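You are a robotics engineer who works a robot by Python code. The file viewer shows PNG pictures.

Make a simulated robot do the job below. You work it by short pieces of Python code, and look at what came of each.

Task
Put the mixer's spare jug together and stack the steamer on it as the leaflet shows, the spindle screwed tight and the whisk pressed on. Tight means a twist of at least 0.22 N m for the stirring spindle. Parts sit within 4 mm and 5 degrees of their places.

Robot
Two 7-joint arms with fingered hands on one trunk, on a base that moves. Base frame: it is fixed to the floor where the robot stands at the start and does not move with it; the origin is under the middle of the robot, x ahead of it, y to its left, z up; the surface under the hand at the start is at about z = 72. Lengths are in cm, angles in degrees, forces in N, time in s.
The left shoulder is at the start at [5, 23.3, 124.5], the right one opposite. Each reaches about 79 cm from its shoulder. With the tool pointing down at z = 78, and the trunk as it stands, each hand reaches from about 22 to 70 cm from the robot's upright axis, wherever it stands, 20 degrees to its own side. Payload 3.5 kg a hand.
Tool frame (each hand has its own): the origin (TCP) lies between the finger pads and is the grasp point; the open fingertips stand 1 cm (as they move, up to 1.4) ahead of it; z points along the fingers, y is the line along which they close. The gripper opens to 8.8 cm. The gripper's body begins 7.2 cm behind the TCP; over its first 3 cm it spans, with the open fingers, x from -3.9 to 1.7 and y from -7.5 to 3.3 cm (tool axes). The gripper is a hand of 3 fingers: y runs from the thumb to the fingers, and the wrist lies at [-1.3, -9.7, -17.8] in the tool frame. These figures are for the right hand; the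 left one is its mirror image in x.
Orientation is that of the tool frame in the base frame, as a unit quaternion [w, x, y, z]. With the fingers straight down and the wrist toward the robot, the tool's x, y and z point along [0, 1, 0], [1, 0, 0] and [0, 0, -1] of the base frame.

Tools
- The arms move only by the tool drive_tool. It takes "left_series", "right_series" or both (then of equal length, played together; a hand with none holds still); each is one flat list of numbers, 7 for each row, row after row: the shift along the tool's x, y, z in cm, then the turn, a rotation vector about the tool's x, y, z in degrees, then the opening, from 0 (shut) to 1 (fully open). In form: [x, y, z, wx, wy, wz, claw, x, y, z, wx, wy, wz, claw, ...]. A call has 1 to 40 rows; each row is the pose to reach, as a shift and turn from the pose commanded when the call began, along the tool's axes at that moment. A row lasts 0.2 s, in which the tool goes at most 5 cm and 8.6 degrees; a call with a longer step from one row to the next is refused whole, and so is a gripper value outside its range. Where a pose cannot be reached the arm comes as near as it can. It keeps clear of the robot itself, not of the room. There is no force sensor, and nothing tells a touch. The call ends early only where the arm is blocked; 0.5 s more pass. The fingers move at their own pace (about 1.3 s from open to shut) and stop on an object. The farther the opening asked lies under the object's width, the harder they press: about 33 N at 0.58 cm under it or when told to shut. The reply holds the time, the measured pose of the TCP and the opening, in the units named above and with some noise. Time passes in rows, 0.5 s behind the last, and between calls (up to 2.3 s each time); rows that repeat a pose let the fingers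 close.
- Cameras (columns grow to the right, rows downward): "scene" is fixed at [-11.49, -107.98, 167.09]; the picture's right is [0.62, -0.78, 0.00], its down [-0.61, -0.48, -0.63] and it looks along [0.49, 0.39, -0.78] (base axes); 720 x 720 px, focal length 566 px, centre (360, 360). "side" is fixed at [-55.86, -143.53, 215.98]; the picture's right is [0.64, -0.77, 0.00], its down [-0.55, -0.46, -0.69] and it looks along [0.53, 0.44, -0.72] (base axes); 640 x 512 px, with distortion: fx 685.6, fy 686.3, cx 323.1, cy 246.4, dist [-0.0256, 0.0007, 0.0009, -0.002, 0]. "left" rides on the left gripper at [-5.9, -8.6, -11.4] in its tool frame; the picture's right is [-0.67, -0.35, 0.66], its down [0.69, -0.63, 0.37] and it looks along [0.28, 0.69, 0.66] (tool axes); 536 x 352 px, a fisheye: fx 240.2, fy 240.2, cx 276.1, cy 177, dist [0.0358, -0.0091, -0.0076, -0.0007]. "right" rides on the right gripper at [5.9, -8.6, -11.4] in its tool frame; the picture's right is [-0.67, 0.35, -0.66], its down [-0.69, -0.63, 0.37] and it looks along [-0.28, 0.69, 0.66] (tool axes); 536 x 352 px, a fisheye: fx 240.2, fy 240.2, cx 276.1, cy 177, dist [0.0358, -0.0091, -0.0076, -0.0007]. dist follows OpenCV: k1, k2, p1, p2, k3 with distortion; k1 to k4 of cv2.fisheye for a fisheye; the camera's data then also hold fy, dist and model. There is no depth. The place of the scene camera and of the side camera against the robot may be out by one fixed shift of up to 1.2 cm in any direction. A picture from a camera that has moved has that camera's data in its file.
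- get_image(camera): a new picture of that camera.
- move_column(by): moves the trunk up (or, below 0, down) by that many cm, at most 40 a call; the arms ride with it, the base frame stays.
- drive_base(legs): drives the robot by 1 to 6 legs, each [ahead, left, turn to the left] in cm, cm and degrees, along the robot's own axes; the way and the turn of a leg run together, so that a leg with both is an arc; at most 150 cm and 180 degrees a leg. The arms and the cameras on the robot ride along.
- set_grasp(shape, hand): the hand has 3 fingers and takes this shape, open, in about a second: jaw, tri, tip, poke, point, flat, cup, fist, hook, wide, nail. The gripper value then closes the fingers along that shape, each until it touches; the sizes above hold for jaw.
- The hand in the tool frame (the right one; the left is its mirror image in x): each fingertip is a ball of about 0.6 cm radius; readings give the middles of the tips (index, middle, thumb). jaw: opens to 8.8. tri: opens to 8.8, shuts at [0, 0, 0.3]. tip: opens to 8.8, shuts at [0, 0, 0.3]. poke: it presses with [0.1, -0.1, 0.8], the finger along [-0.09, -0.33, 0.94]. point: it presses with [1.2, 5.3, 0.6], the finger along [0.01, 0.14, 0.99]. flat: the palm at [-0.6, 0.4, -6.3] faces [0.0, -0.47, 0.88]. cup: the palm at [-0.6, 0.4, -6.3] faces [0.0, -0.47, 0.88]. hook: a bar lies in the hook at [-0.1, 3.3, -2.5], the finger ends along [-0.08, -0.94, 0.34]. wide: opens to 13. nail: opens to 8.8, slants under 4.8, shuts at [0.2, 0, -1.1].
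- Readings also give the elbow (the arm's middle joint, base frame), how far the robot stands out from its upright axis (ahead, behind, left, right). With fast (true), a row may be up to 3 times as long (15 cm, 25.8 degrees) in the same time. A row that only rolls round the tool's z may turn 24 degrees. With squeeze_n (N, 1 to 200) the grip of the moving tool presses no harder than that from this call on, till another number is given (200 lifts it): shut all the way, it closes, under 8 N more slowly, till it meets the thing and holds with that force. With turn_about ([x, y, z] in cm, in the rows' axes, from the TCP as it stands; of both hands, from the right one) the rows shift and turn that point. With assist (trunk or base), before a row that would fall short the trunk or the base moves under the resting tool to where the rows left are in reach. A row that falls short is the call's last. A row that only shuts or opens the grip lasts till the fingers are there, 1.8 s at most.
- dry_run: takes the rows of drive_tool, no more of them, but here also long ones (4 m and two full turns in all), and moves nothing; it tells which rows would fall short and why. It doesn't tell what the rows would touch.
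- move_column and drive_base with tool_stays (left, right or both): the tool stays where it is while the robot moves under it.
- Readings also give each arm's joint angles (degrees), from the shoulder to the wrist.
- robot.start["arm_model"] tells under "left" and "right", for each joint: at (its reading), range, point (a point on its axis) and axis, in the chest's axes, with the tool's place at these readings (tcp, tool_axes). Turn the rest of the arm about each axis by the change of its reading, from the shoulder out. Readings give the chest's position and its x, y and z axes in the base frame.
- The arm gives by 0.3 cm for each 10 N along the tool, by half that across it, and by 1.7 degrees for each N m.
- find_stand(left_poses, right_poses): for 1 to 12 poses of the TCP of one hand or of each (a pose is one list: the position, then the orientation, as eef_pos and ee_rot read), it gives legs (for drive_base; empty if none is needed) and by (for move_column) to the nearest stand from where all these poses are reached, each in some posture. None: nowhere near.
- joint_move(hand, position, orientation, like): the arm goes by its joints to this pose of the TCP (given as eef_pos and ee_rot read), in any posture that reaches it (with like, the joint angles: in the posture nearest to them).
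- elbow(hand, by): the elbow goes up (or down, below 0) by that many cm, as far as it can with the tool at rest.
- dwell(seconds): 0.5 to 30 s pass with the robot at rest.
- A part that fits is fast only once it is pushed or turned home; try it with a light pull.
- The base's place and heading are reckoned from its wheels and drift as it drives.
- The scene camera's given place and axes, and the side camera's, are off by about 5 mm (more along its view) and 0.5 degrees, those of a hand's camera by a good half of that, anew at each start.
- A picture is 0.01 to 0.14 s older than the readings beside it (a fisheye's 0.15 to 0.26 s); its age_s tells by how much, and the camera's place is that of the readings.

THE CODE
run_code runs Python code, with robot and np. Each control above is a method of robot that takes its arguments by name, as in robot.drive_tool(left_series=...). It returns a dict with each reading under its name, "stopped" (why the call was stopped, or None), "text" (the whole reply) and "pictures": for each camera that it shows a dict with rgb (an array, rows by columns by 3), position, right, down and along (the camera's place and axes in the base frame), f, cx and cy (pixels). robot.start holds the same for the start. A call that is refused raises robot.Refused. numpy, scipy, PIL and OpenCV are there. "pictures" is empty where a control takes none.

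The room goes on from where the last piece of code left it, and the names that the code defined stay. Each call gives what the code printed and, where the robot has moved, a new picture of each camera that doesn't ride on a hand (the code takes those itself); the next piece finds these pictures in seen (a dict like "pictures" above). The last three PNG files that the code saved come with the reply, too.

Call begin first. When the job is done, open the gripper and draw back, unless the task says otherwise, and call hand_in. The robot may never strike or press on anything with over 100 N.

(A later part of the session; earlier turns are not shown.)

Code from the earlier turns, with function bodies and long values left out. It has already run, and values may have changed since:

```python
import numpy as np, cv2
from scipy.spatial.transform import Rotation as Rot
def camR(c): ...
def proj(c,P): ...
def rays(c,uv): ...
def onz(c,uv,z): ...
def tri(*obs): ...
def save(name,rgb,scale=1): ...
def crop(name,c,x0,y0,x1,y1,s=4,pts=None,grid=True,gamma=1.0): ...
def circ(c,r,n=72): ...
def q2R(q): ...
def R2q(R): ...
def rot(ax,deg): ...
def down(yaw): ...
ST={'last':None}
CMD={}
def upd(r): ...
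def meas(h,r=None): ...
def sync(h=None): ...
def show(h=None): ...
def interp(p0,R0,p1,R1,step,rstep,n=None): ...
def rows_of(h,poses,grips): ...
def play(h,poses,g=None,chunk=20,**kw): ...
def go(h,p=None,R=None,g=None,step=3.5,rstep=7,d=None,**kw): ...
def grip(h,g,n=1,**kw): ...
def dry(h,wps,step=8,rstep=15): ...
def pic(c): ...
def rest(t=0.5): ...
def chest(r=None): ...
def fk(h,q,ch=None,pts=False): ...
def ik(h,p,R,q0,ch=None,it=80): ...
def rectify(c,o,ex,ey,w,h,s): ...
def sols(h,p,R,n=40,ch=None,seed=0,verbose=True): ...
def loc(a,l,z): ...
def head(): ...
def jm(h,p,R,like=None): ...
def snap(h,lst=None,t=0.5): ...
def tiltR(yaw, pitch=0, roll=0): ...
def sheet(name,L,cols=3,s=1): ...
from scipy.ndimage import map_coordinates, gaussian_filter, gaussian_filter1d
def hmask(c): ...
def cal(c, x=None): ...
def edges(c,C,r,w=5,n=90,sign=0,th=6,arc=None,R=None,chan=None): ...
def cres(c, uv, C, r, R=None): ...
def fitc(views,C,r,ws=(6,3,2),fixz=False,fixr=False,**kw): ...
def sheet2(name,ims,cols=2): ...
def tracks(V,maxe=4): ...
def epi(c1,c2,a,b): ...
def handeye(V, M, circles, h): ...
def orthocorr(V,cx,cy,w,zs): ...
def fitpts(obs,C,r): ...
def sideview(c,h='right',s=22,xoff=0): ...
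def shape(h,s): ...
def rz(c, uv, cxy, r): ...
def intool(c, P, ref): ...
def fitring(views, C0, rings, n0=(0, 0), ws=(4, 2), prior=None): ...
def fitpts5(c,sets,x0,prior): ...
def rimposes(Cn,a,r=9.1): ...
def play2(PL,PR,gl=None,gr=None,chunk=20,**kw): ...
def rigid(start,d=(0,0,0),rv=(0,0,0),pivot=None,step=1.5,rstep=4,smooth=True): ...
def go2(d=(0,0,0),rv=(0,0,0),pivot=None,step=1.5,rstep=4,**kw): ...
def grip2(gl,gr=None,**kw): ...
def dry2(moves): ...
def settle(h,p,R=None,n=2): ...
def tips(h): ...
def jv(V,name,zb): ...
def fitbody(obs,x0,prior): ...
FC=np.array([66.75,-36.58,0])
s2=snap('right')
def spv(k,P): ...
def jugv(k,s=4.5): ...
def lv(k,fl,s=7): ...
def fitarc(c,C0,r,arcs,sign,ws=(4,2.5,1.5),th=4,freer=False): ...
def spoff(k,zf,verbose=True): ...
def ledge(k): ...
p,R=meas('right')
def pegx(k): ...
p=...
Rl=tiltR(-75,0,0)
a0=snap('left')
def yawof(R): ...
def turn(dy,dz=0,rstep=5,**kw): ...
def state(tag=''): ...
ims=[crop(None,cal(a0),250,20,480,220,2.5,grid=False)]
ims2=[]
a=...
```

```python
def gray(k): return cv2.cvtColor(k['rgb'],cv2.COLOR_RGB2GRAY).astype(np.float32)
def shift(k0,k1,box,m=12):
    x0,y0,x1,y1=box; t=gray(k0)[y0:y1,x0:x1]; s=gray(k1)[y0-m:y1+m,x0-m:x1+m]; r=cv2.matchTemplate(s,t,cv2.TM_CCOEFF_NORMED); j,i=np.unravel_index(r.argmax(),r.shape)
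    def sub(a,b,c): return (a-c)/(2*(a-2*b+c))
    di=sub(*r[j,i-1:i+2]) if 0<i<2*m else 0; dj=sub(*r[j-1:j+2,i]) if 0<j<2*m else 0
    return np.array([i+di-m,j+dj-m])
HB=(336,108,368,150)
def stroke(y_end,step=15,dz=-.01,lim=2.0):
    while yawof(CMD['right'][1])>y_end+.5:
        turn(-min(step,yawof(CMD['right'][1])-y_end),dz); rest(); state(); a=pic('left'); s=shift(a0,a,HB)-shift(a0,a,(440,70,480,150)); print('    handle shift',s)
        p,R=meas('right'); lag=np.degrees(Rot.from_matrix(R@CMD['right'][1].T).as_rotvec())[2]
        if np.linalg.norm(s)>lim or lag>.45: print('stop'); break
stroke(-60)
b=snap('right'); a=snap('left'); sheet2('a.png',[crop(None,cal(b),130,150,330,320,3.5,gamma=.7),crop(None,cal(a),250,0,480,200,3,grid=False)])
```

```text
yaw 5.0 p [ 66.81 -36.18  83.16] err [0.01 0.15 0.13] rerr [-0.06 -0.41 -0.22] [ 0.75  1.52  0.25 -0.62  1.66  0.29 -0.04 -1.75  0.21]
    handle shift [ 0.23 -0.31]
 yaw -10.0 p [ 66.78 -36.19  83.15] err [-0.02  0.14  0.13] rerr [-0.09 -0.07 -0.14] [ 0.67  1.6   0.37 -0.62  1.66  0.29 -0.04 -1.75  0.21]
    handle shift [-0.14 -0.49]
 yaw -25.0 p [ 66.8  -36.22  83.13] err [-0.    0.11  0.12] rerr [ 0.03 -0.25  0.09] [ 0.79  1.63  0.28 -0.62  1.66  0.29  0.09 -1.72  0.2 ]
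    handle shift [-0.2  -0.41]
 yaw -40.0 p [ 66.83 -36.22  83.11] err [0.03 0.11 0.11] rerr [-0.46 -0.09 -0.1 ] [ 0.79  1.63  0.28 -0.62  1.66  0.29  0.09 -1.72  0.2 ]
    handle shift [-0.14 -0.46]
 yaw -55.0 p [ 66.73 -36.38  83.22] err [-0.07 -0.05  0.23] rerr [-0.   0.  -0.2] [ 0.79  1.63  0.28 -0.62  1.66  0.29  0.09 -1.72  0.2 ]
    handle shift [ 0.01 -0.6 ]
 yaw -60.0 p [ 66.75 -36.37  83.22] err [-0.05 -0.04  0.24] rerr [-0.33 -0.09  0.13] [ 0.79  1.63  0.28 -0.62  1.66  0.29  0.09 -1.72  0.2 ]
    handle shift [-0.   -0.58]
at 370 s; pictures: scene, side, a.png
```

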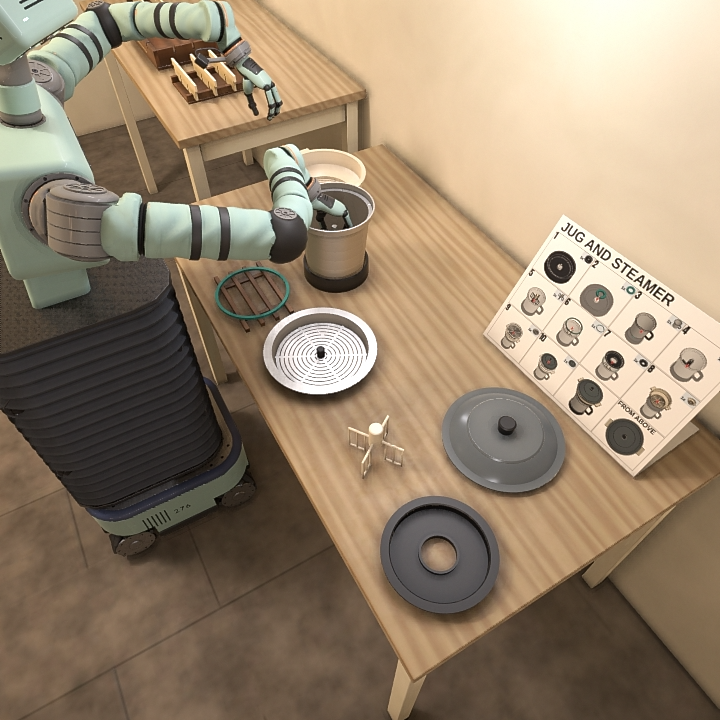

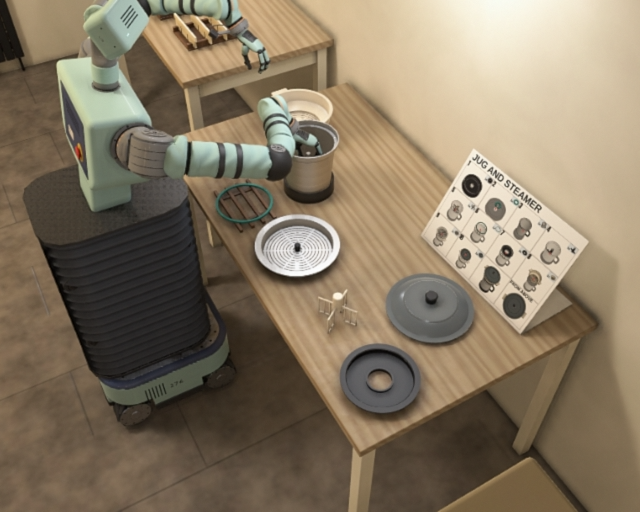

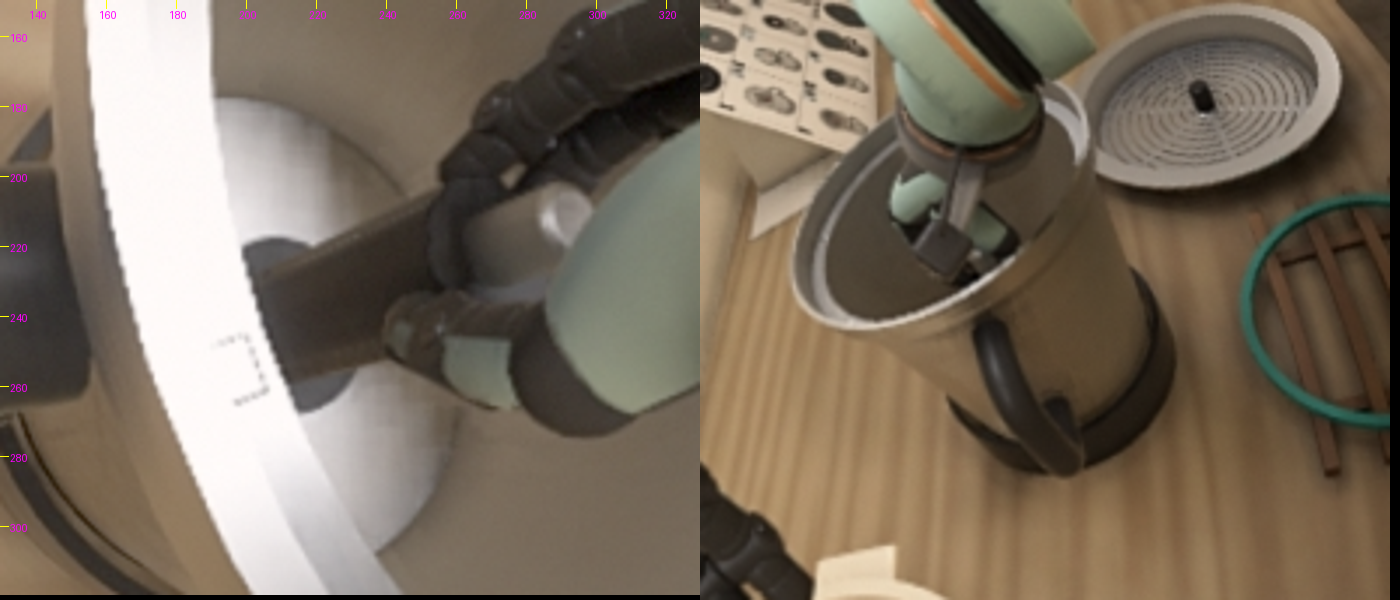

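```python
def regrip(sq=25,z=83.15,push=.15):
    grip('right',.55); rest(); state('open'); b=snap('right')
    go('right',[66.82,-36.38,z],down(68),rstep=8); rest(); state('back')
    grip('right',0,squeeze_n=sq); rest(); state('shut'); b2=snap('right')
    go('right',d=[0,0,-push]); return b,b2
b,b2=regrip()
stroke(-60)
b3=snap('right'); sheet2('a.png',[crop(None,cal(k),130,150,330,320,3,gamma=.7) for k in (b,b2,b3)],3)
```

```text
open yaw -60.0 p [ 66.66 -36.6   83.06] err [-0.14 -0.27  0.08] rerr [-0.39  0.13  0.13] [ 0.72  2.96  0.25 -0.75  3.02  0.38 -0.06 -3.08  0.3 ]
back yaw 68.0 p [ 66.69 -36.66  83.11] err [-0.13 -0.28 -0.04] rerr [ 0.13  0.09 -0.26] [ 0.72  2.96  0.25 -0.78  3.03  0.44 -0.06 -3.08  0.3 ]
shut yaw 68.0 p [ 66.71 -36.64  83.1 ] err [-0.11 -0.26 -0.05] rerr [ 0.13  0.09 -0.26] [ 0.79  1.57  0.31 -0.8   1.73  0.34  0.1  -1.79  0.3 ]
 yaw 53.0 p [ 66.77 -36.55  83.07] err [-0.05 -0.17  0.08] rerr [-0.07  0.14 -0.2 ] [ 0.7   1.58  0.31 -0.78  1.56  0.42 -0.06 -1.68  0.19]
    handle shift [ 0.31 -0.38]
 yaw 38.0 p [ 66.7  -36.61  83.04] err [-0.12 -0.23  0.06] rerr [-0.1   0.05  0.05] [ 0.76  1.6   0.33 -0.66  1.6   0.4  -0.05 -1.77  0.18]
    handle shift [-0.17 -0.46]
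 yaw 23.0 p [ 66.74 -36.65  83.03] err [-0.08 -0.27  0.06] rerr [-0.29 -0.22 -0.16] [ 0.76  1.6   0.33 -0.65  1.59  0.43  0.23 -1.81  0.15]
    handle shift [-0.2  -0.47]
 yaw 8.0 p [ 66.72 -36.63  83.02] err [-0.1  -0.25  0.06] rerr [-0.31 -0.18 -0.21] [ 0.75  1.57  0.34 -0.74  1.62  0.38  0.12 -1.76  0.21]
    handle shift [-0.22 -0.46]
 yaw -7.0 p [ 66.78 -36.52  82.95] err [-0.04 -0.14  0.  ] rerr [-0.42 -0.22 -0.13] [ 0.7   1.64  0.35 -0.87  1.59  0.37  0.11 -1.75  0.22]
    handle shift [-0.13 -0.5 ]
 yaw -22.0 p [ 66.78 -36.48  82.96] err [-0.04 -0.1   0.02] rerr [-0.32 -0.35 -0.02] [ 0.8   1.59  0.19 -0.9   1.59  0.42  0.04 -1.71  0.16]
    handle shift [-0.12 -0.55]
 yaw -37.0 p [ 66.72 -36.38  83.01] err [-0.1   0.    0.08] rerr [-0.21 -0.36 -0.43] [ 0.71  1.63  0.2  -0.94  1.59  0.41  0.01 -1.7   0.15]
    handle shift [ 0.05 -0.66]
 yaw -52.0 p [ 66.73 -36.38  83.01] err [-0.09  0.    0.09] rerr [-0.21 -0.44 -0.3 ] [ 0.71  1.63  0.2  -0.94  1.59  0.41  0.01 -1.7   0.15]
    handle shift [ 0.09 -0.71]
 yaw -60.0 p [ 66.67 -36.51  83.  ] err [-0.15 -0.13  0.09] rerr [-0.33 -0.09 -0.09] [ 0.71  1.63  0.2  -0.71  1.67  0.45 -0.02 -1.83  0.14]
    handle shift [ 0.08 -0.74]
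at 394 s; pictures: scene, side, a.png
```

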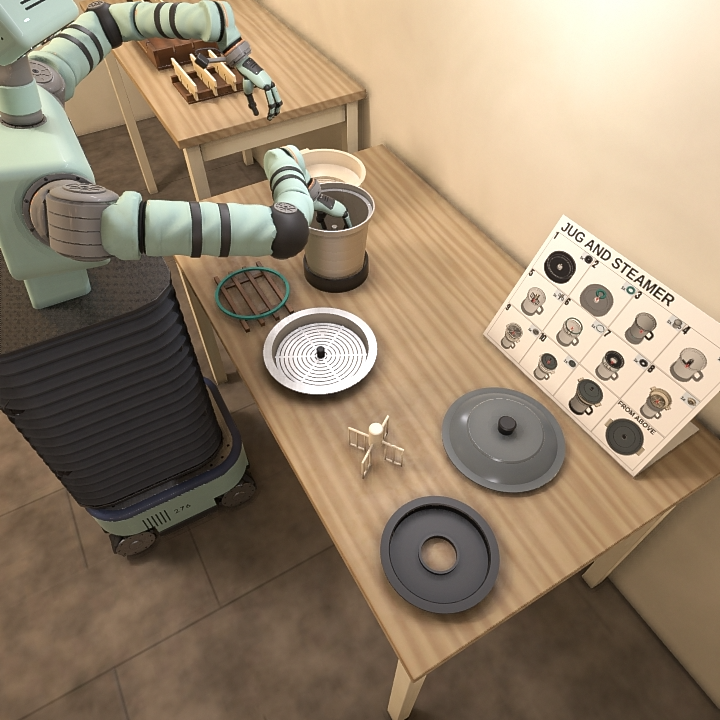

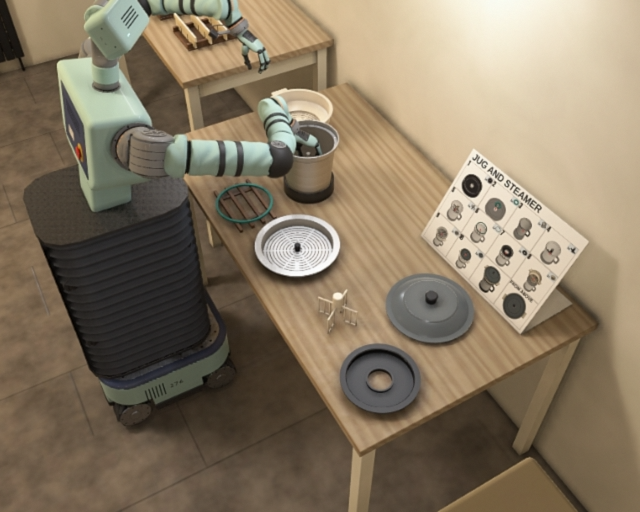

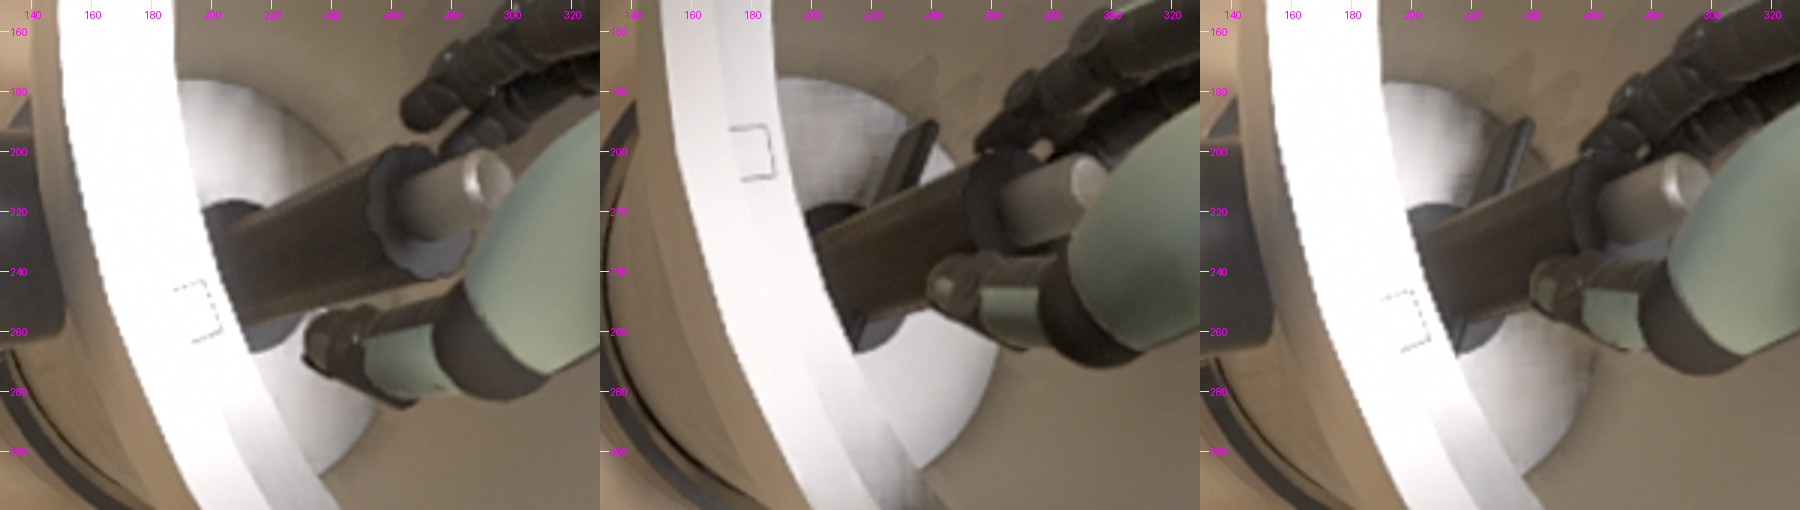

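```python
def state(tag=''):
    p,R=meas('right'); cp,cR=CMD['right']; t=np.array(ST['last']['right_fingertips']); print(tag,'yaw',round(yawof(cR),1),'z',p[2].round(2),'err',p-cp,'lag',np.degrees(Rot.from_matrix(R@cR.T).as_rotvec())[2].round(2),'tipx',t[:,0],end=' ')
b,b2=regrip(); print()
stroke(-60)
b3=snap('right'); sheet2('a.png',[crop(None,cal(k),130,150,330,320,3,gamma=.7) for k in (b,b2,b3)],3)
```

```text
open yaw -60.0 z 82.85 err [-0.1  -0.09 -0.06] lag 0.02 tipx [ 0.78 -0.84  0.04] back yaw 68.0 z 83.14 err [ 0.02 -0.06 -0.01] lag -0.15 tipx [ 0.78 -0.84  0.04] shut yaw 68.0 z 83.11 err [ 0.02 -0.06 -0.04] lag -0.26 tipx [ 0.86 -0.79  0.08] 
 yaw 53.0 z 83.09 err [ 0.02 -0.04  0.1 ] lag 0.02 tipx [ 0.97 -0.94 -0.02]     handle shift [-0.05 -0.64]
 yaw 38.0 z 83.08 err [ 0.03 -0.04  0.1 ] lag -0.1 tipx [ 0.67 -0.92  0.15]     handle shift [ 0.01 -0.71]
 yaw 23.0 z 83.09 err [-0.04 -0.06  0.12] lag -0.25 tipx [ 0.63 -0.84  0.12]     handle shift [-0.08 -0.64]
 yaw 8.0 z 82.95 err [-0.09 -0.12 -0.01] lag -0.13 tipx [ 0.92 -0.71  0.12]     handle shift [-0.   -0.77]
 yaw -7.0 z 82.97 err [-0.12 -0.08  0.02] lag -0.13 tipx [ 0.61 -0.87  0.02]     handle shift [ 0.24 -1.02]
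 yaw -22.0 z 83.01 err [-0.07 -0.21  0.07] lag -0.02 tipx [ 0.73 -0.83  0.14]     handle shift [ 0.13 -1.08]
 yaw -37.0 z 83.0 err [-0.06 -0.2   0.07] lag 0.13 tipx [ 0.73 -0.83  0.  ]     handle shift [ 0.23 -1.14]
 yaw -52.0 z 82.99 err [-0.04 -0.22  0.07] lag -0.3 tipx [ 0.48 -0.83  0.17]     handle shift [ 0.28 -1.17]
 yaw -60.0 z 82.99 err [-0.06 -0.08  0.08] lag -0.2 tipx [ 0.48 -0.83  0.  ]     handle shift [ 0.32 -1.21]
at 418 s; pictures: scene, side, a.png
```

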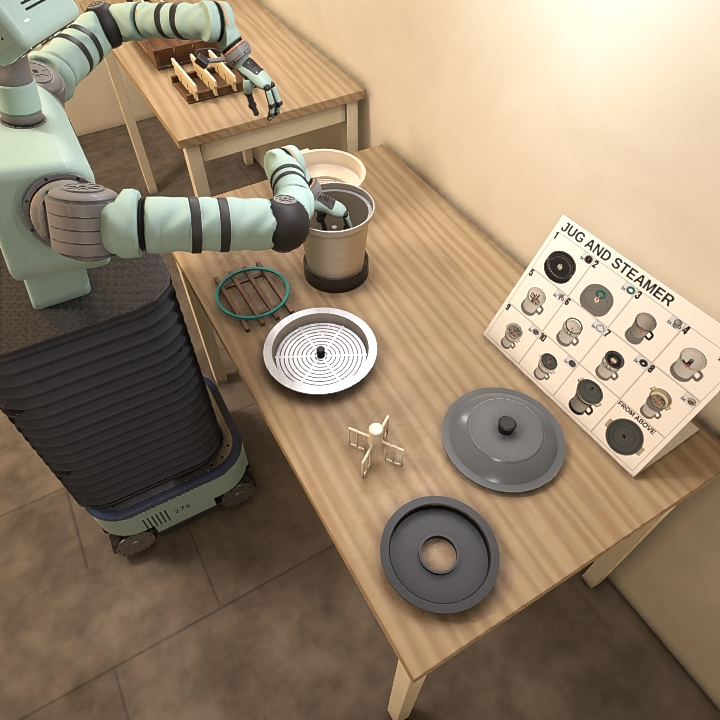

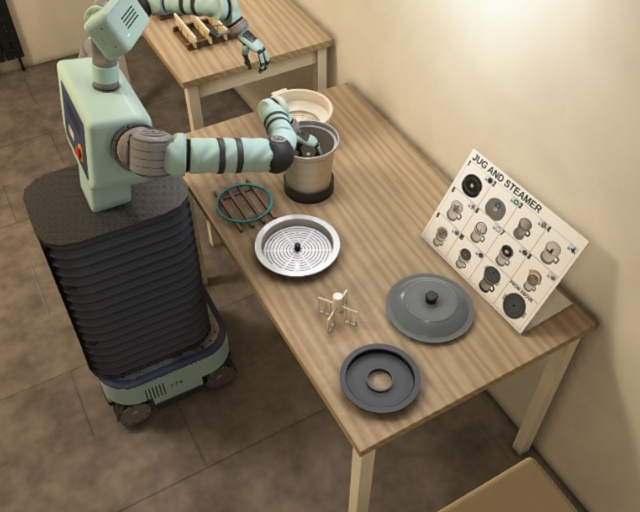

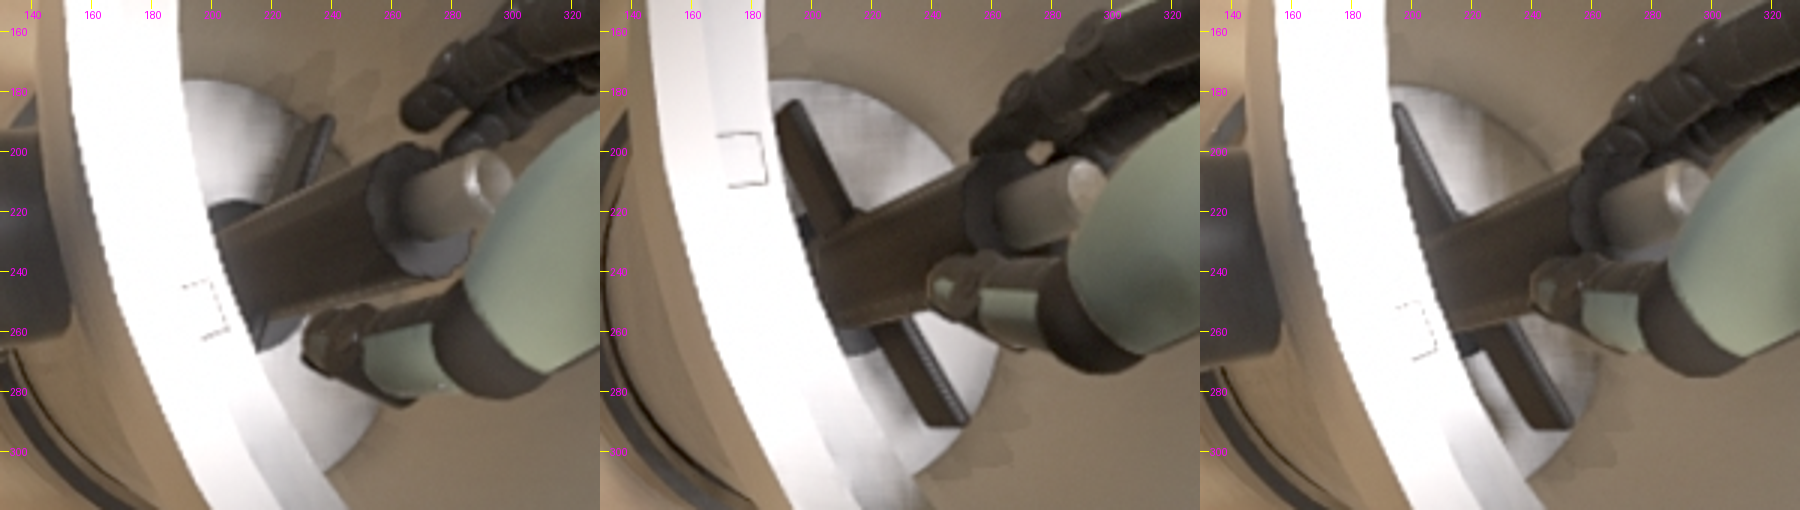

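```python
K=[snap('right')]; L=[snap('left')]; state(); print(ledge(K[-1]))
for i in range(3):
    go('right',d=[0,0,.15]); K.append(snap('right')); L.append(snap('left')); state(); print(ledge(K[-1]),shift(L[0],L[-1],HB)-shift(L[0],L[-1],(440,70,480,150)),'spindle',shift(K[0],K[-1],(228,262,256,296),6))
go('right',d=[0,0,-.45]); state()
```

```text
yaw -60.0 z 82.99 err [-0.06 -0.05  0.08] lag -0.34 tipx [ 0.57 -0.69 -0.13] 196.63
 yaw -60.0 z 83.01 err [-0.07 -0.08 -0.05] lag -0.34 tipx [ 0.79 -0.87 -0.17] 197.56 [-0.1  0. ] spindle [ 2.21 -2.4 ]
 yaw -60.0 z 83.11 err [-0.06 -0.05 -0.1 ] lag -0.34 tipx [ 0.83 -0.95 -0.12] 194.57 [-0.07 -0.03] spindle [ 1.75 -4.56]
 yaw -60.0 z 83.02 err [-0.18 -0.17 -0.34] lag -0.2 tipx [ 0.66 -0.84  0.11] 192.04 [-0.18  0.04] spindle [-0.04 -1.1 ]
 yaw -60.0 z 83.04 err [-0.12 -0.16  0.13] lag -0.2 tipx [ 0.86 -0.91  0.11]
at 425 s; pictures: scene, side
```

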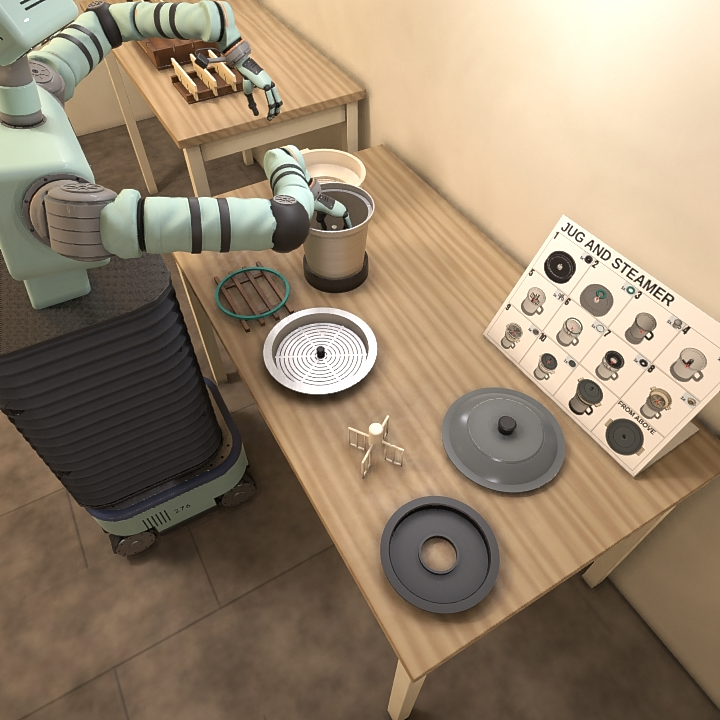

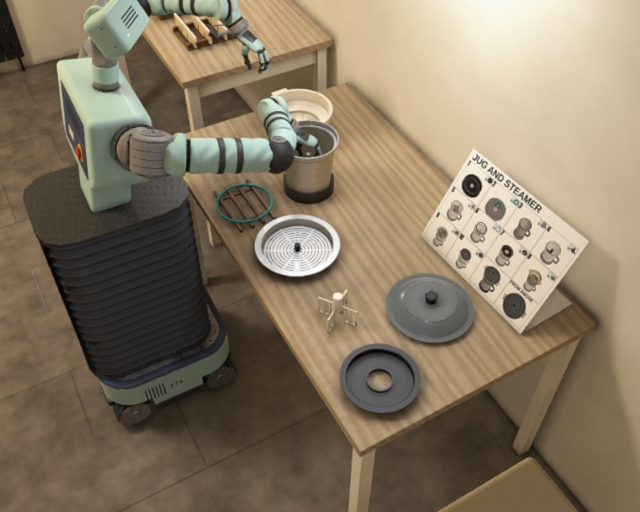

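```python
b,b2=regrip(z=83.1); print(); a0=snap('left')
stroke(-60)
b3=snap('right'); sheet2('a.png',[crop(None,cal(k),130,150,330,320,3,gamma=.7) for k in (b,b2,b3)],3)
```

```text
open yaw -60.0 z 82.79 err [-0.06 -0.09 -0.12] lag -0.2 tipx [ 0.67 -0.77 -0.03] back yaw 68.0 z 83.12 err [-0.19 -0.12  0.02] lag -0.15 tipx [ 0.67 -0.77 -0.03] shut yaw 68.0 z 83.1 err [-0.15 -0.09  0.  ] lag -0.26 tipx [ 0.85 -0.76 -0.02] 
 yaw 53.0 z 83.04 err [-0.08 -0.26  0.1 ] lag 0.02 tipx [ 0.87 -0.71 -0.02]     handle shift [-0.04 -0.01]
 yaw 38.0 z 83.02 err [-0.08 -0.29  0.09] lag 0.05 tipx [ 0.87 -0.71  0.06]     handle shift [-0.04 -0.  ]
 yaw 23.0 z 82.98 err [ 0.02 -0.31  0.06] lag -0.25 tipx [ 0.66 -0.75  0.29]     handle shift [-0.16  0.08]
 yaw 8.0 z 82.95 err [-0.08 -0.23  0.04] lag -0.3 tipx [ 0.85 -0.68  0.11]     handle shift [ 0.01 -0.06]
 yaw -7.0 z 82.95 err [-0.13 -0.22  0.05] lag -0.06 tipx [ 0.81 -0.68 -0.02]     handle shift [ 0.02 -0.11]
 yaw -22.0 z 83.11 err [-0.17 -0.37  0.22] lag -0.02 tipx [ 0.87 -0.68  0.1 ]     handle shift [-0.08  0.04]
 yaw -37.0 z 83.1 err [-0.2  -0.35  0.22] lag 0.08 tipx [ 0.87 -0.68  0.1 ]     handle shift [-0.1   0.05]
 yaw -52.0 z 83.11 err [-0.18 -0.32  0.24] lag -0.19 tipx [ 0.77 -0.68  0.1 ]     handle shift [0.2  0.36]
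 yaw -60.0 z 83.08 err [-0.22 -0.32  0.22] lag 0.13 tipx [ 0.77 -0.68  0.1 ]     handle shift [0.25 0.41]
at 448 s; pictures: scene, side, a.png
```

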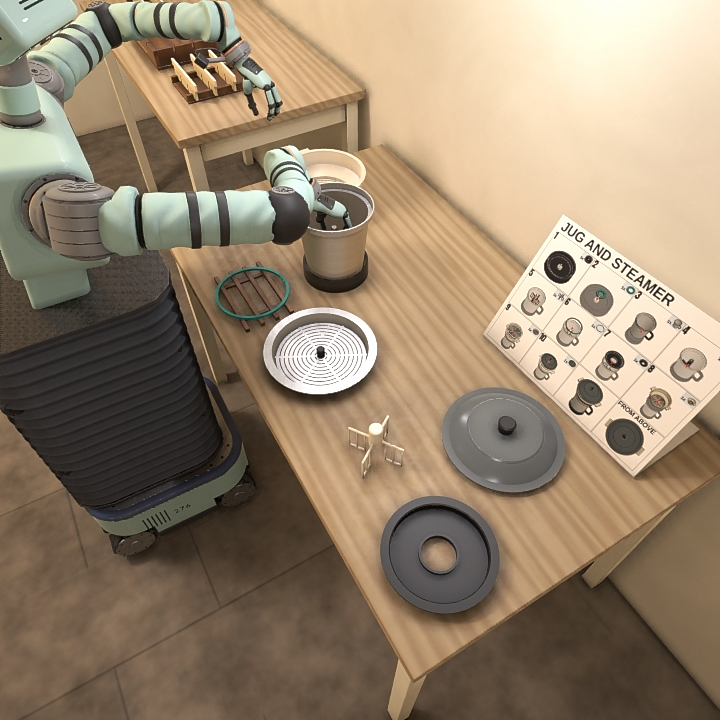

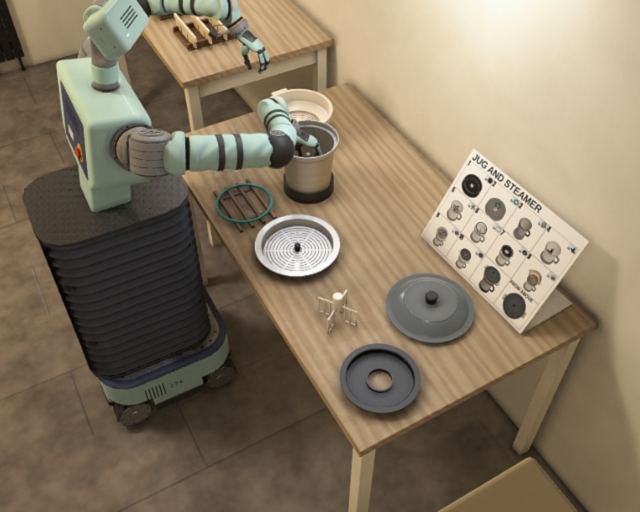

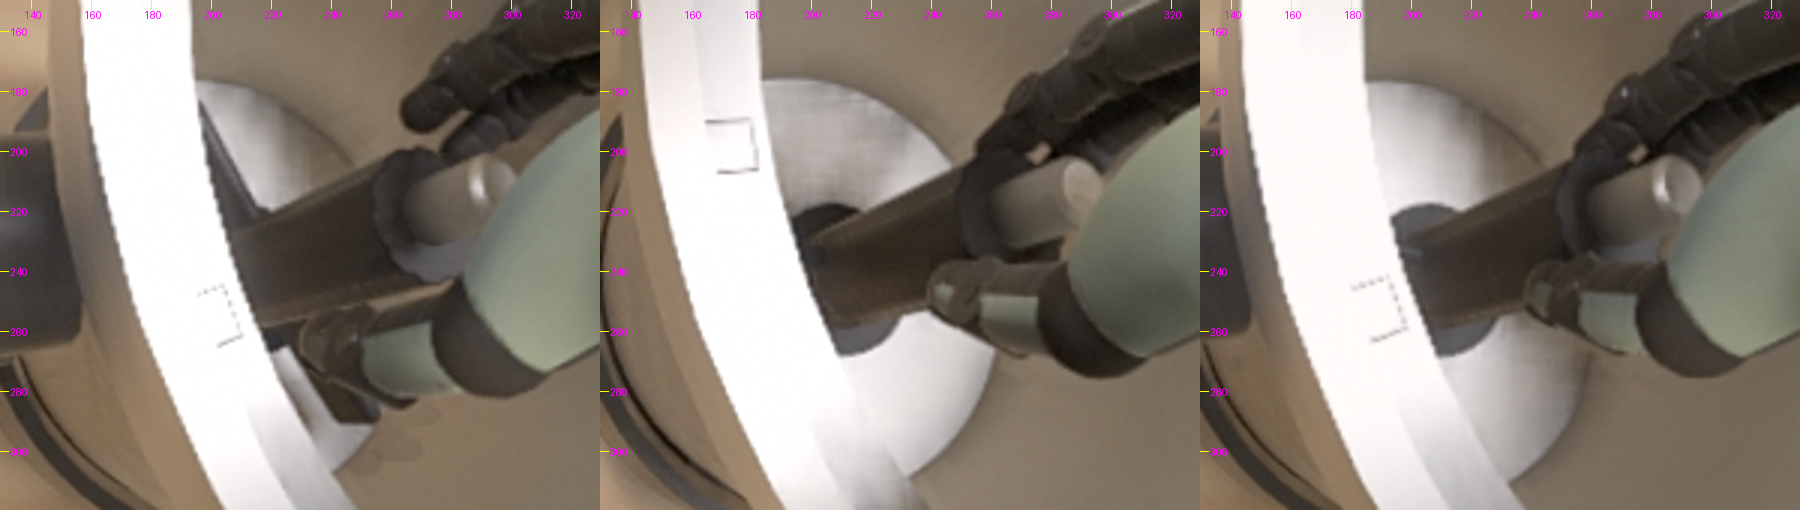

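```python
b,b2=regrip(z=83.05); print(); a0=snap('left')
stroke(-60,step=12)
b3=snap('right'); sheet2('a.png',[crop(None,cal(k),130,150,330,320,3,gamma=.7) for k in (b,b2,b3)],3); show('right')
```

```text
open yaw -60.0 z 82.81 err [-0.21 -0.06 -0.05] lag 0.02 tipx [ 0.66 -0.73  0.08] back yaw 68.0 z 83.03 err [-0.09  0.01 -0.02] lag -0.15 tipx [ 0.66 -0.73  0.08] shut yaw 68.0 z 83.0 err [-0.09  0.01 -0.05] lag -0.26 tipx [ 0.85 -0.81 -0.01] 
 yaw 56.0 z 82.98 err [-0.06  0.    0.09] lag 0.03 tipx [ 0.83 -0.71 -0.03]     handle shift [-0.05 -0.01]
 yaw 44.0 z 82.98 err [-0.08  0.02  0.1 ] lag 0.1 tipx [ 0.61 -0.94  0.17]     handle shift [-0.09  0.12]
 yaw 32.0 z 82.97 err [-0.11  0.04  0.1 ] lag 0.0 tipx [ 0.72 -0.73 -0.1 ]     handle shift [-0.07  0.1 ]
 yaw 20.0 z 82.95 err [-0.09  0.    0.09] lag -0.05 tipx [ 0.73 -0.78  0.06]     handle shift [-0.1   0.12]
 yaw 8.0 z 82.86 err [-0.07 -0.1   0.01] lag 0.11 tipx [ 1.01 -0.78  0.06]     handle shift [-0.1   0.06]
 yaw -4.0 z 82.85 err [-0.06 -0.09  0.01] lag -0.3 tipx [ 0.79 -0.79  0.09]     handle shift [-0.1  0.1]
 yaw -16.0 z 82.85 err [-0.08 -0.1   0.02] lag -0.26 tipx [ 0.79 -0.7   0.06]     handle shift [-0.03 -0.01]
 yaw -28.0 z 82.85 err [-0.07 -0.06  0.03] lag 0.01 tipx [ 0.7  -0.82 -0.07]     handle shift [-0.06  0.03]
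 yaw -40.0 z 82.82 err [-0.08 -0.06  0.01] lag -0.2 tipx [ 0.79 -0.67 -0.1 ]     handle shift [ 0.   -0.04]
 yaw -52.0 z 82.92 err [-0.13 -0.09  0.12] lag -0.19 tipx [ 0.79 -0.78 -0.04]     handle shift [-0.    0.09]
 yaw -60.0 z 82.91 err [-0.1  -0.08  0.12] lag 0.02 tipx [ 0.79 -0.78 -0.08]     handle shift [-0.1   0.15]
right p [ 66.71 -36.47  82.91] err [-0.11 -0.09  0.12] rerr [-0.44 -0.12  0.02] gap 1.82 q [88.1, 35.5, -88.0, 89.5, 83.4, -106.2, 150.4] elb [41.1, -47.76, 109.94]
at 476 s; pictures: scene, side, a.png
```

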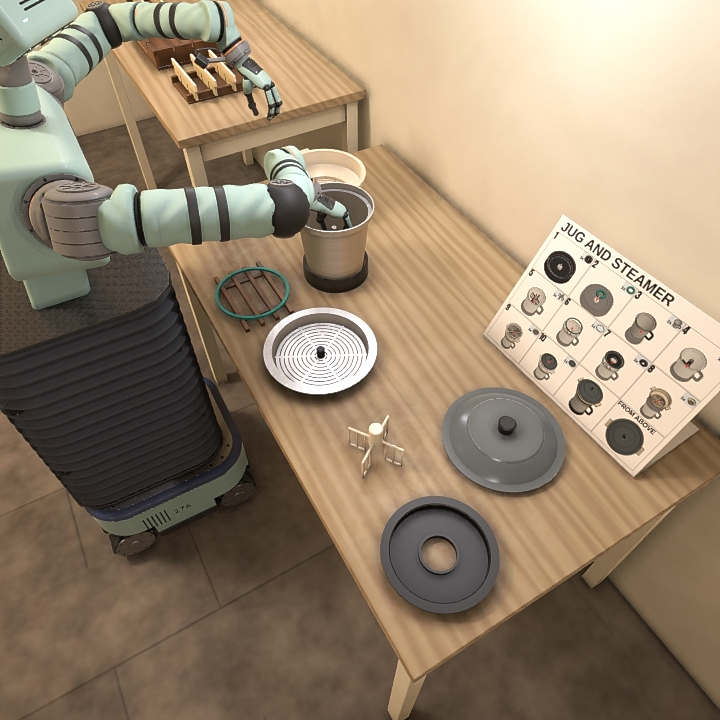

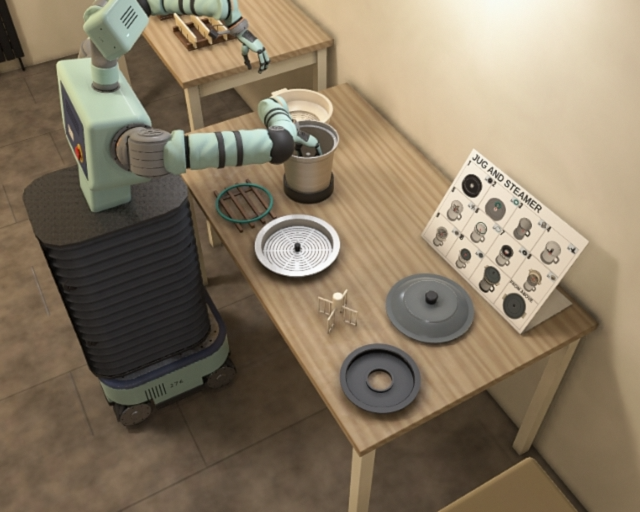

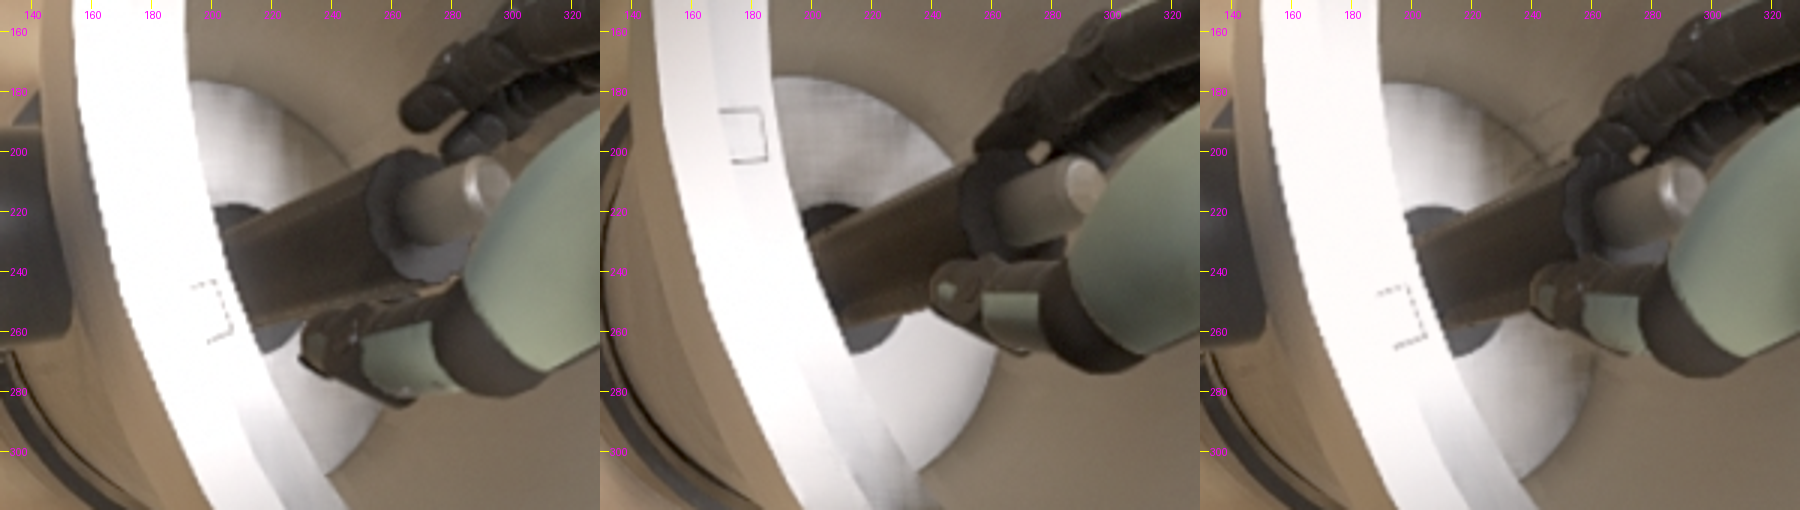

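```python
b,b2=regrip(z=83.0); print(); a0=snap('left')
stroke(-60,step=12)
b3=snap('right'); sheet2('a.png',[crop(None,cal(k),130,150,330,320,3,gamma=.7) for k in (b,b2,b3)],3); show('right')
```

```text
open yaw -60.0 z 82.85 err [ 0.16 -0.15  0.06] lag 0.02 tipx [ 0.72 -0.7   0.1 ] back yaw 68.0 z 82.88 err [-0.16 -0.11 -0.12] lag -0.15 tipx [ 0.72 -0.7   0.1 ] shut yaw 68.0 z 82.86 err [-0.19 -0.09 -0.14] lag -0.26 tipx [ 0.79 -0.86  0.  ] 
 yaw 56.0 z 82.84 err [-0.16 -0.07  0.  ] lag -0.19 tipx [ 0.67 -0.79 -0.19]     handle shift [-0.11  0.15]
 yaw 44.0 z 82.91 err [-0.18 -0.09  0.08] lag 0.2 tipx [ 0.73 -0.71  0.13]     handle shift [-0.06  0.1 ]
 yaw 32.0 z 82.92 err [-0.18 -0.1   0.1 ] lag 0.0 tipx [ 0.73 -0.71  0.13]     handle shift [-0.06  0.08]
 yaw 20.0 z 82.92 err [-0.21 -0.09  0.11] lag -0.21 tipx [ 0.73 -0.71  0.02]     handle shift [ 0.08 -0.08]
 yaw 8.0 z 82.89 err [-0.19 -0.13  0.09] lag -0.3 tipx [ 0.74 -0.71  0.02]     handle shift [-0.08  0.09]
 yaw -4.0 z 82.91 err [-0.13 -0.13  0.12] lag -0.05 tipx [ 0.88 -0.71 -0.13]     handle shift [-0.22  0.15]
 yaw -16.0 z 82.97 err [ 0.   -0.18  0.19] lag -0.1 tipx [ 0.95 -0.71  0.11]     handle shift [-0.21  0.11]
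 yaw -28.0 z 82.81 err [-0.23 -0.27  0.04] lag 0.26 tipx [ 0.95 -0.71  0.12]     handle shift [-0.23  0.14]
 yaw -40.0 z 82.81 err [-0.24 -0.27  0.05] lag -0.1 tipx [ 0.95 -0.71  0.12]     handle shift [-0.23  0.16]
 yaw -52.0 z 82.79 err [-0.27 -0.25  0.04] lag 0.17 tipx [ 1.1  -0.71  0.12]     handle shift [-0.28  0.17]
 yaw -60.0 z 82.7 err [-0.21 -0.19 -0.04] lag -0.2 tipx [ 0.47 -0.67  0.85]     handle shift [-0.27  0.19]
right p [ 66.6  -36.54  82.77] err [-0.22 -0.16  0.03] rerr [-0.36  0.02 -0.2 ] gap 1.87 q [92.4, 35.3, -94.0, 89.7, 85.3, -101.7, 151.6] elb [41.65, -47.1, 112.09]
at 502 s; pictures: scene, side, a.png
```

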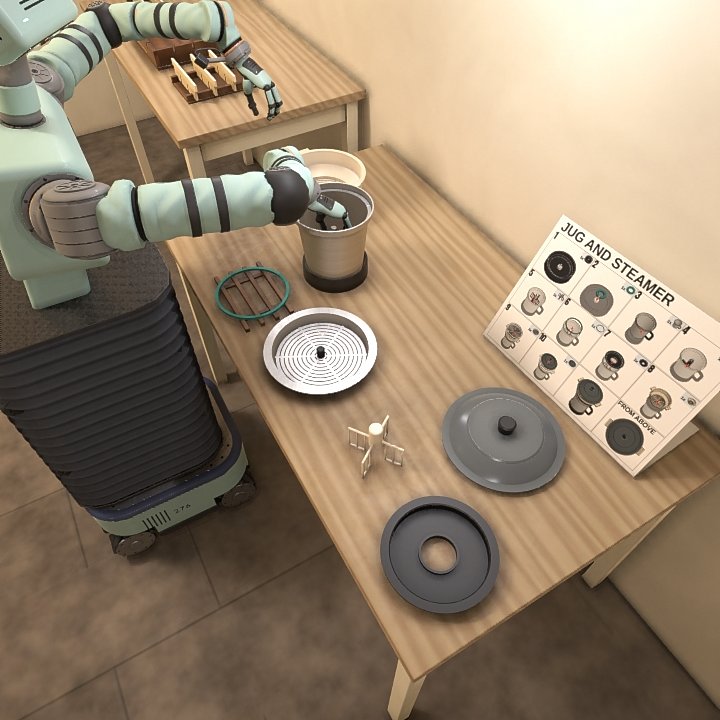

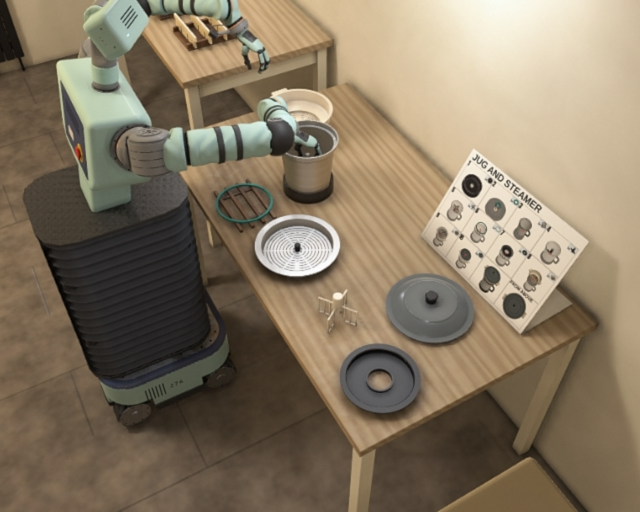

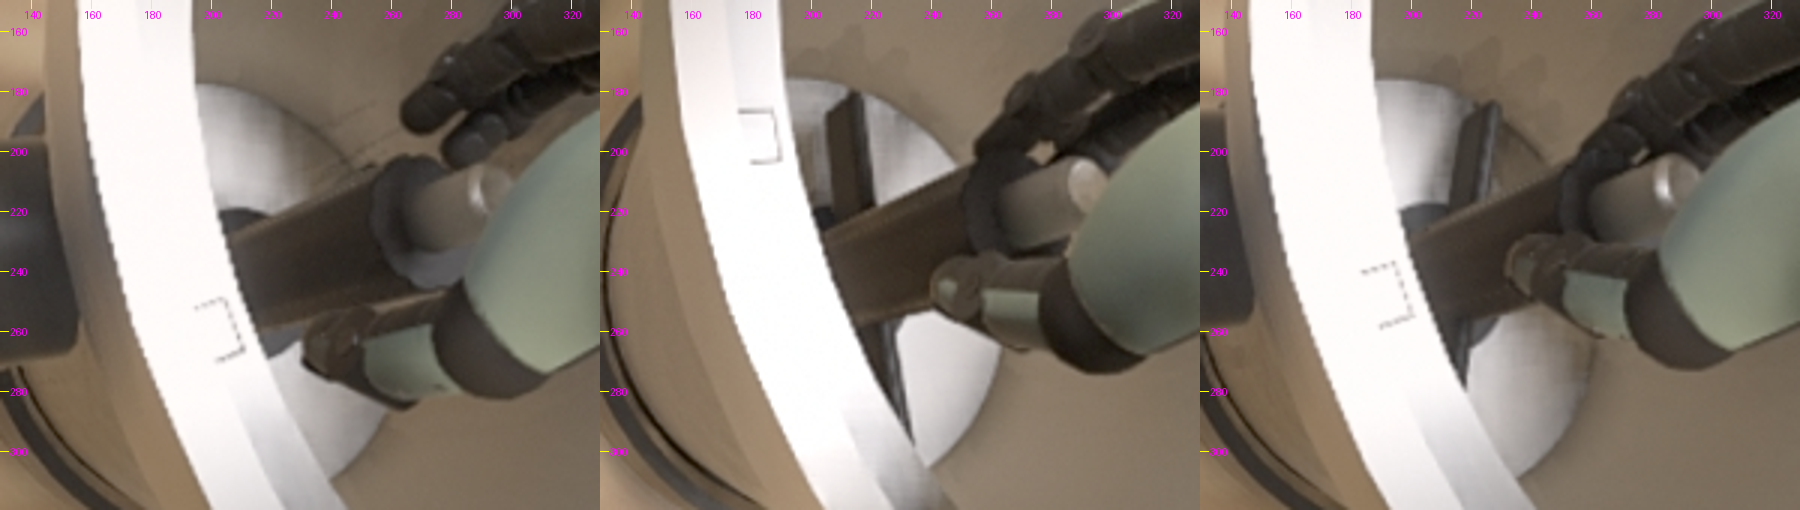

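```python
b,b2=regrip(sq=20,z=82.95); print(); a0=snap('left'); print(ST['last']['right_fingertips'])
def stroke(y_end,step=15,dz=-.008,lim=2.0):
    while yawof(CMD['right'][1])>y_end+.5:
        turn(-min(step,yawof(CMD['right'][1])-y_end),dz); rest(); state(); a=pic('left'); s=shift(a0,a,HB)-shift(a0,a,(440,70,480,150)); print('    handle shift',s)
        p,R=meas('right'); lag=np.degrees(Rot.from_matrix(R@CMD['right'][1].T).as_rotvec())[2]; t=np.array(ST['last']['right_fingertips'])
        if np.linalg.norm(s)>lim or lag>.45 or abs((t[0,0]+t[1,0])/2-t[2,0])>.6: print('stop'); break
stroke(-60,step=10)
b3=snap('right'); sheet2('a.png',[crop(None,cal(k),130,150,330,320,3,gamma=.7) for k in (b,b2,b3)],3); show('right')
```

```text
open yaw -60.0 z 82.73 err [-0.26 -0.1  -0.01] lag -0.09 tipx [ 0.67 -0.58 -0.04] back yaw 68.0 z 82.93 err [-0.07 -0.04 -0.02] lag -0.37 tipx [ 0.67 -0.58 -0.04] shut yaw 68.0 z 82.92 err [-0.03 -0.01 -0.03] lag -0.37 tipx [ 0.77 -0.68  0.  ] 
[[0.81, 1.65, 0.42], [-0.71, 1.56, 0.28], [-0.02, -1.76, 0.17]]
 yaw 58.0 z 82.81 err [ 0.07 -0.13  0.02] lag -0.05 tipx [ 0.8  -0.64  0.14]     handle shift [ 0.01 -0.03]
 yaw 48.0 z 82.81 err [ 0.01 -0.16  0.03] lag -0.2 tipx [ 0.8  -0.65  0.02]     handle shift [ 0.05 -0.05]
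 yaw 38.0 z 82.89 err [-0.03 -0.31  0.11] lag 0.15 tipx [ 0.8  -0.65  0.1 ]     handle shift [ 0.07 -0.07]
 yaw 28.0 z 82.98 err [-0.06 -0.05  0.21] lag -0.01 tipx [ 0.68 -0.82  0.25]     handle shift [ 0.01 -0.04]
 yaw 18.0 z 82.86 err [-0.15 -0.31  0.1 ] lag -0.02 tipx [ 0.68 -0.82  0.11]     handle shift [-0.   -0.02]
 yaw 8.0 z 82.79 err [-0.15 -0.1   0.04] lag 0.03 tipx [ 0.71 -0.82 -0.12]     handle shift [-0.03 -0.03]
 yaw -2.0 z 82.78 err [-0.13 -0.15  0.04] lag 0.06 tipx [ 0.69 -0.82 -0.01]     handle shift [-0.1   0.07]
 yaw -12.0 z 82.81 err [-0.19 -0.19  0.07] lag -0.09 tipx [ 0.69 -0.68 -0.01]     handle shift [-0.13  0.07]
 yaw -22.0 z 82.79 err [-0.22 -0.22  0.06] lag -0.02 tipx [ 0.69 -0.68  0.05]     handle shift [-0.13  0.13]
 yaw -32.0 z 82.81 err [-0.18 -0.29  0.09] lag -0.1 tipx [ 0.69 -0.68 -0.06]     handle shift [-0.12  0.1 ]
 yaw -42.0 z 82.8 err [-0.22 -0.28  0.09] lag -0.1 tipx [ 0.69 -0.68 -0.06]     handle shift [-0.13  0.16]
 yaw -52.0 z 82.78 err [-0.19 -0.27  0.08] lag 0.17 tipx [ 0.69 -0.68 -0.06]     handle shift [0.07 0.6 ]
 yaw -60.0 z 82.77 err [-0.22 -0.25  0.07] lag -0.09 tipx [ 0.69 -0.68 -0.06]     handle shift [0.08 0.62]
right p [ 66.61 -36.63  82.77] err [-0.21 -0.25  0.07] rerr [-0.25  0.05 -0.09] gap 1.95 q [94.7, 35.3, -97.2, 89.8, 86.0, -98.9, 151.7] elb [41.92, -47.02, 112.4]
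at 529 s; pictures: scene, side, a.png
```

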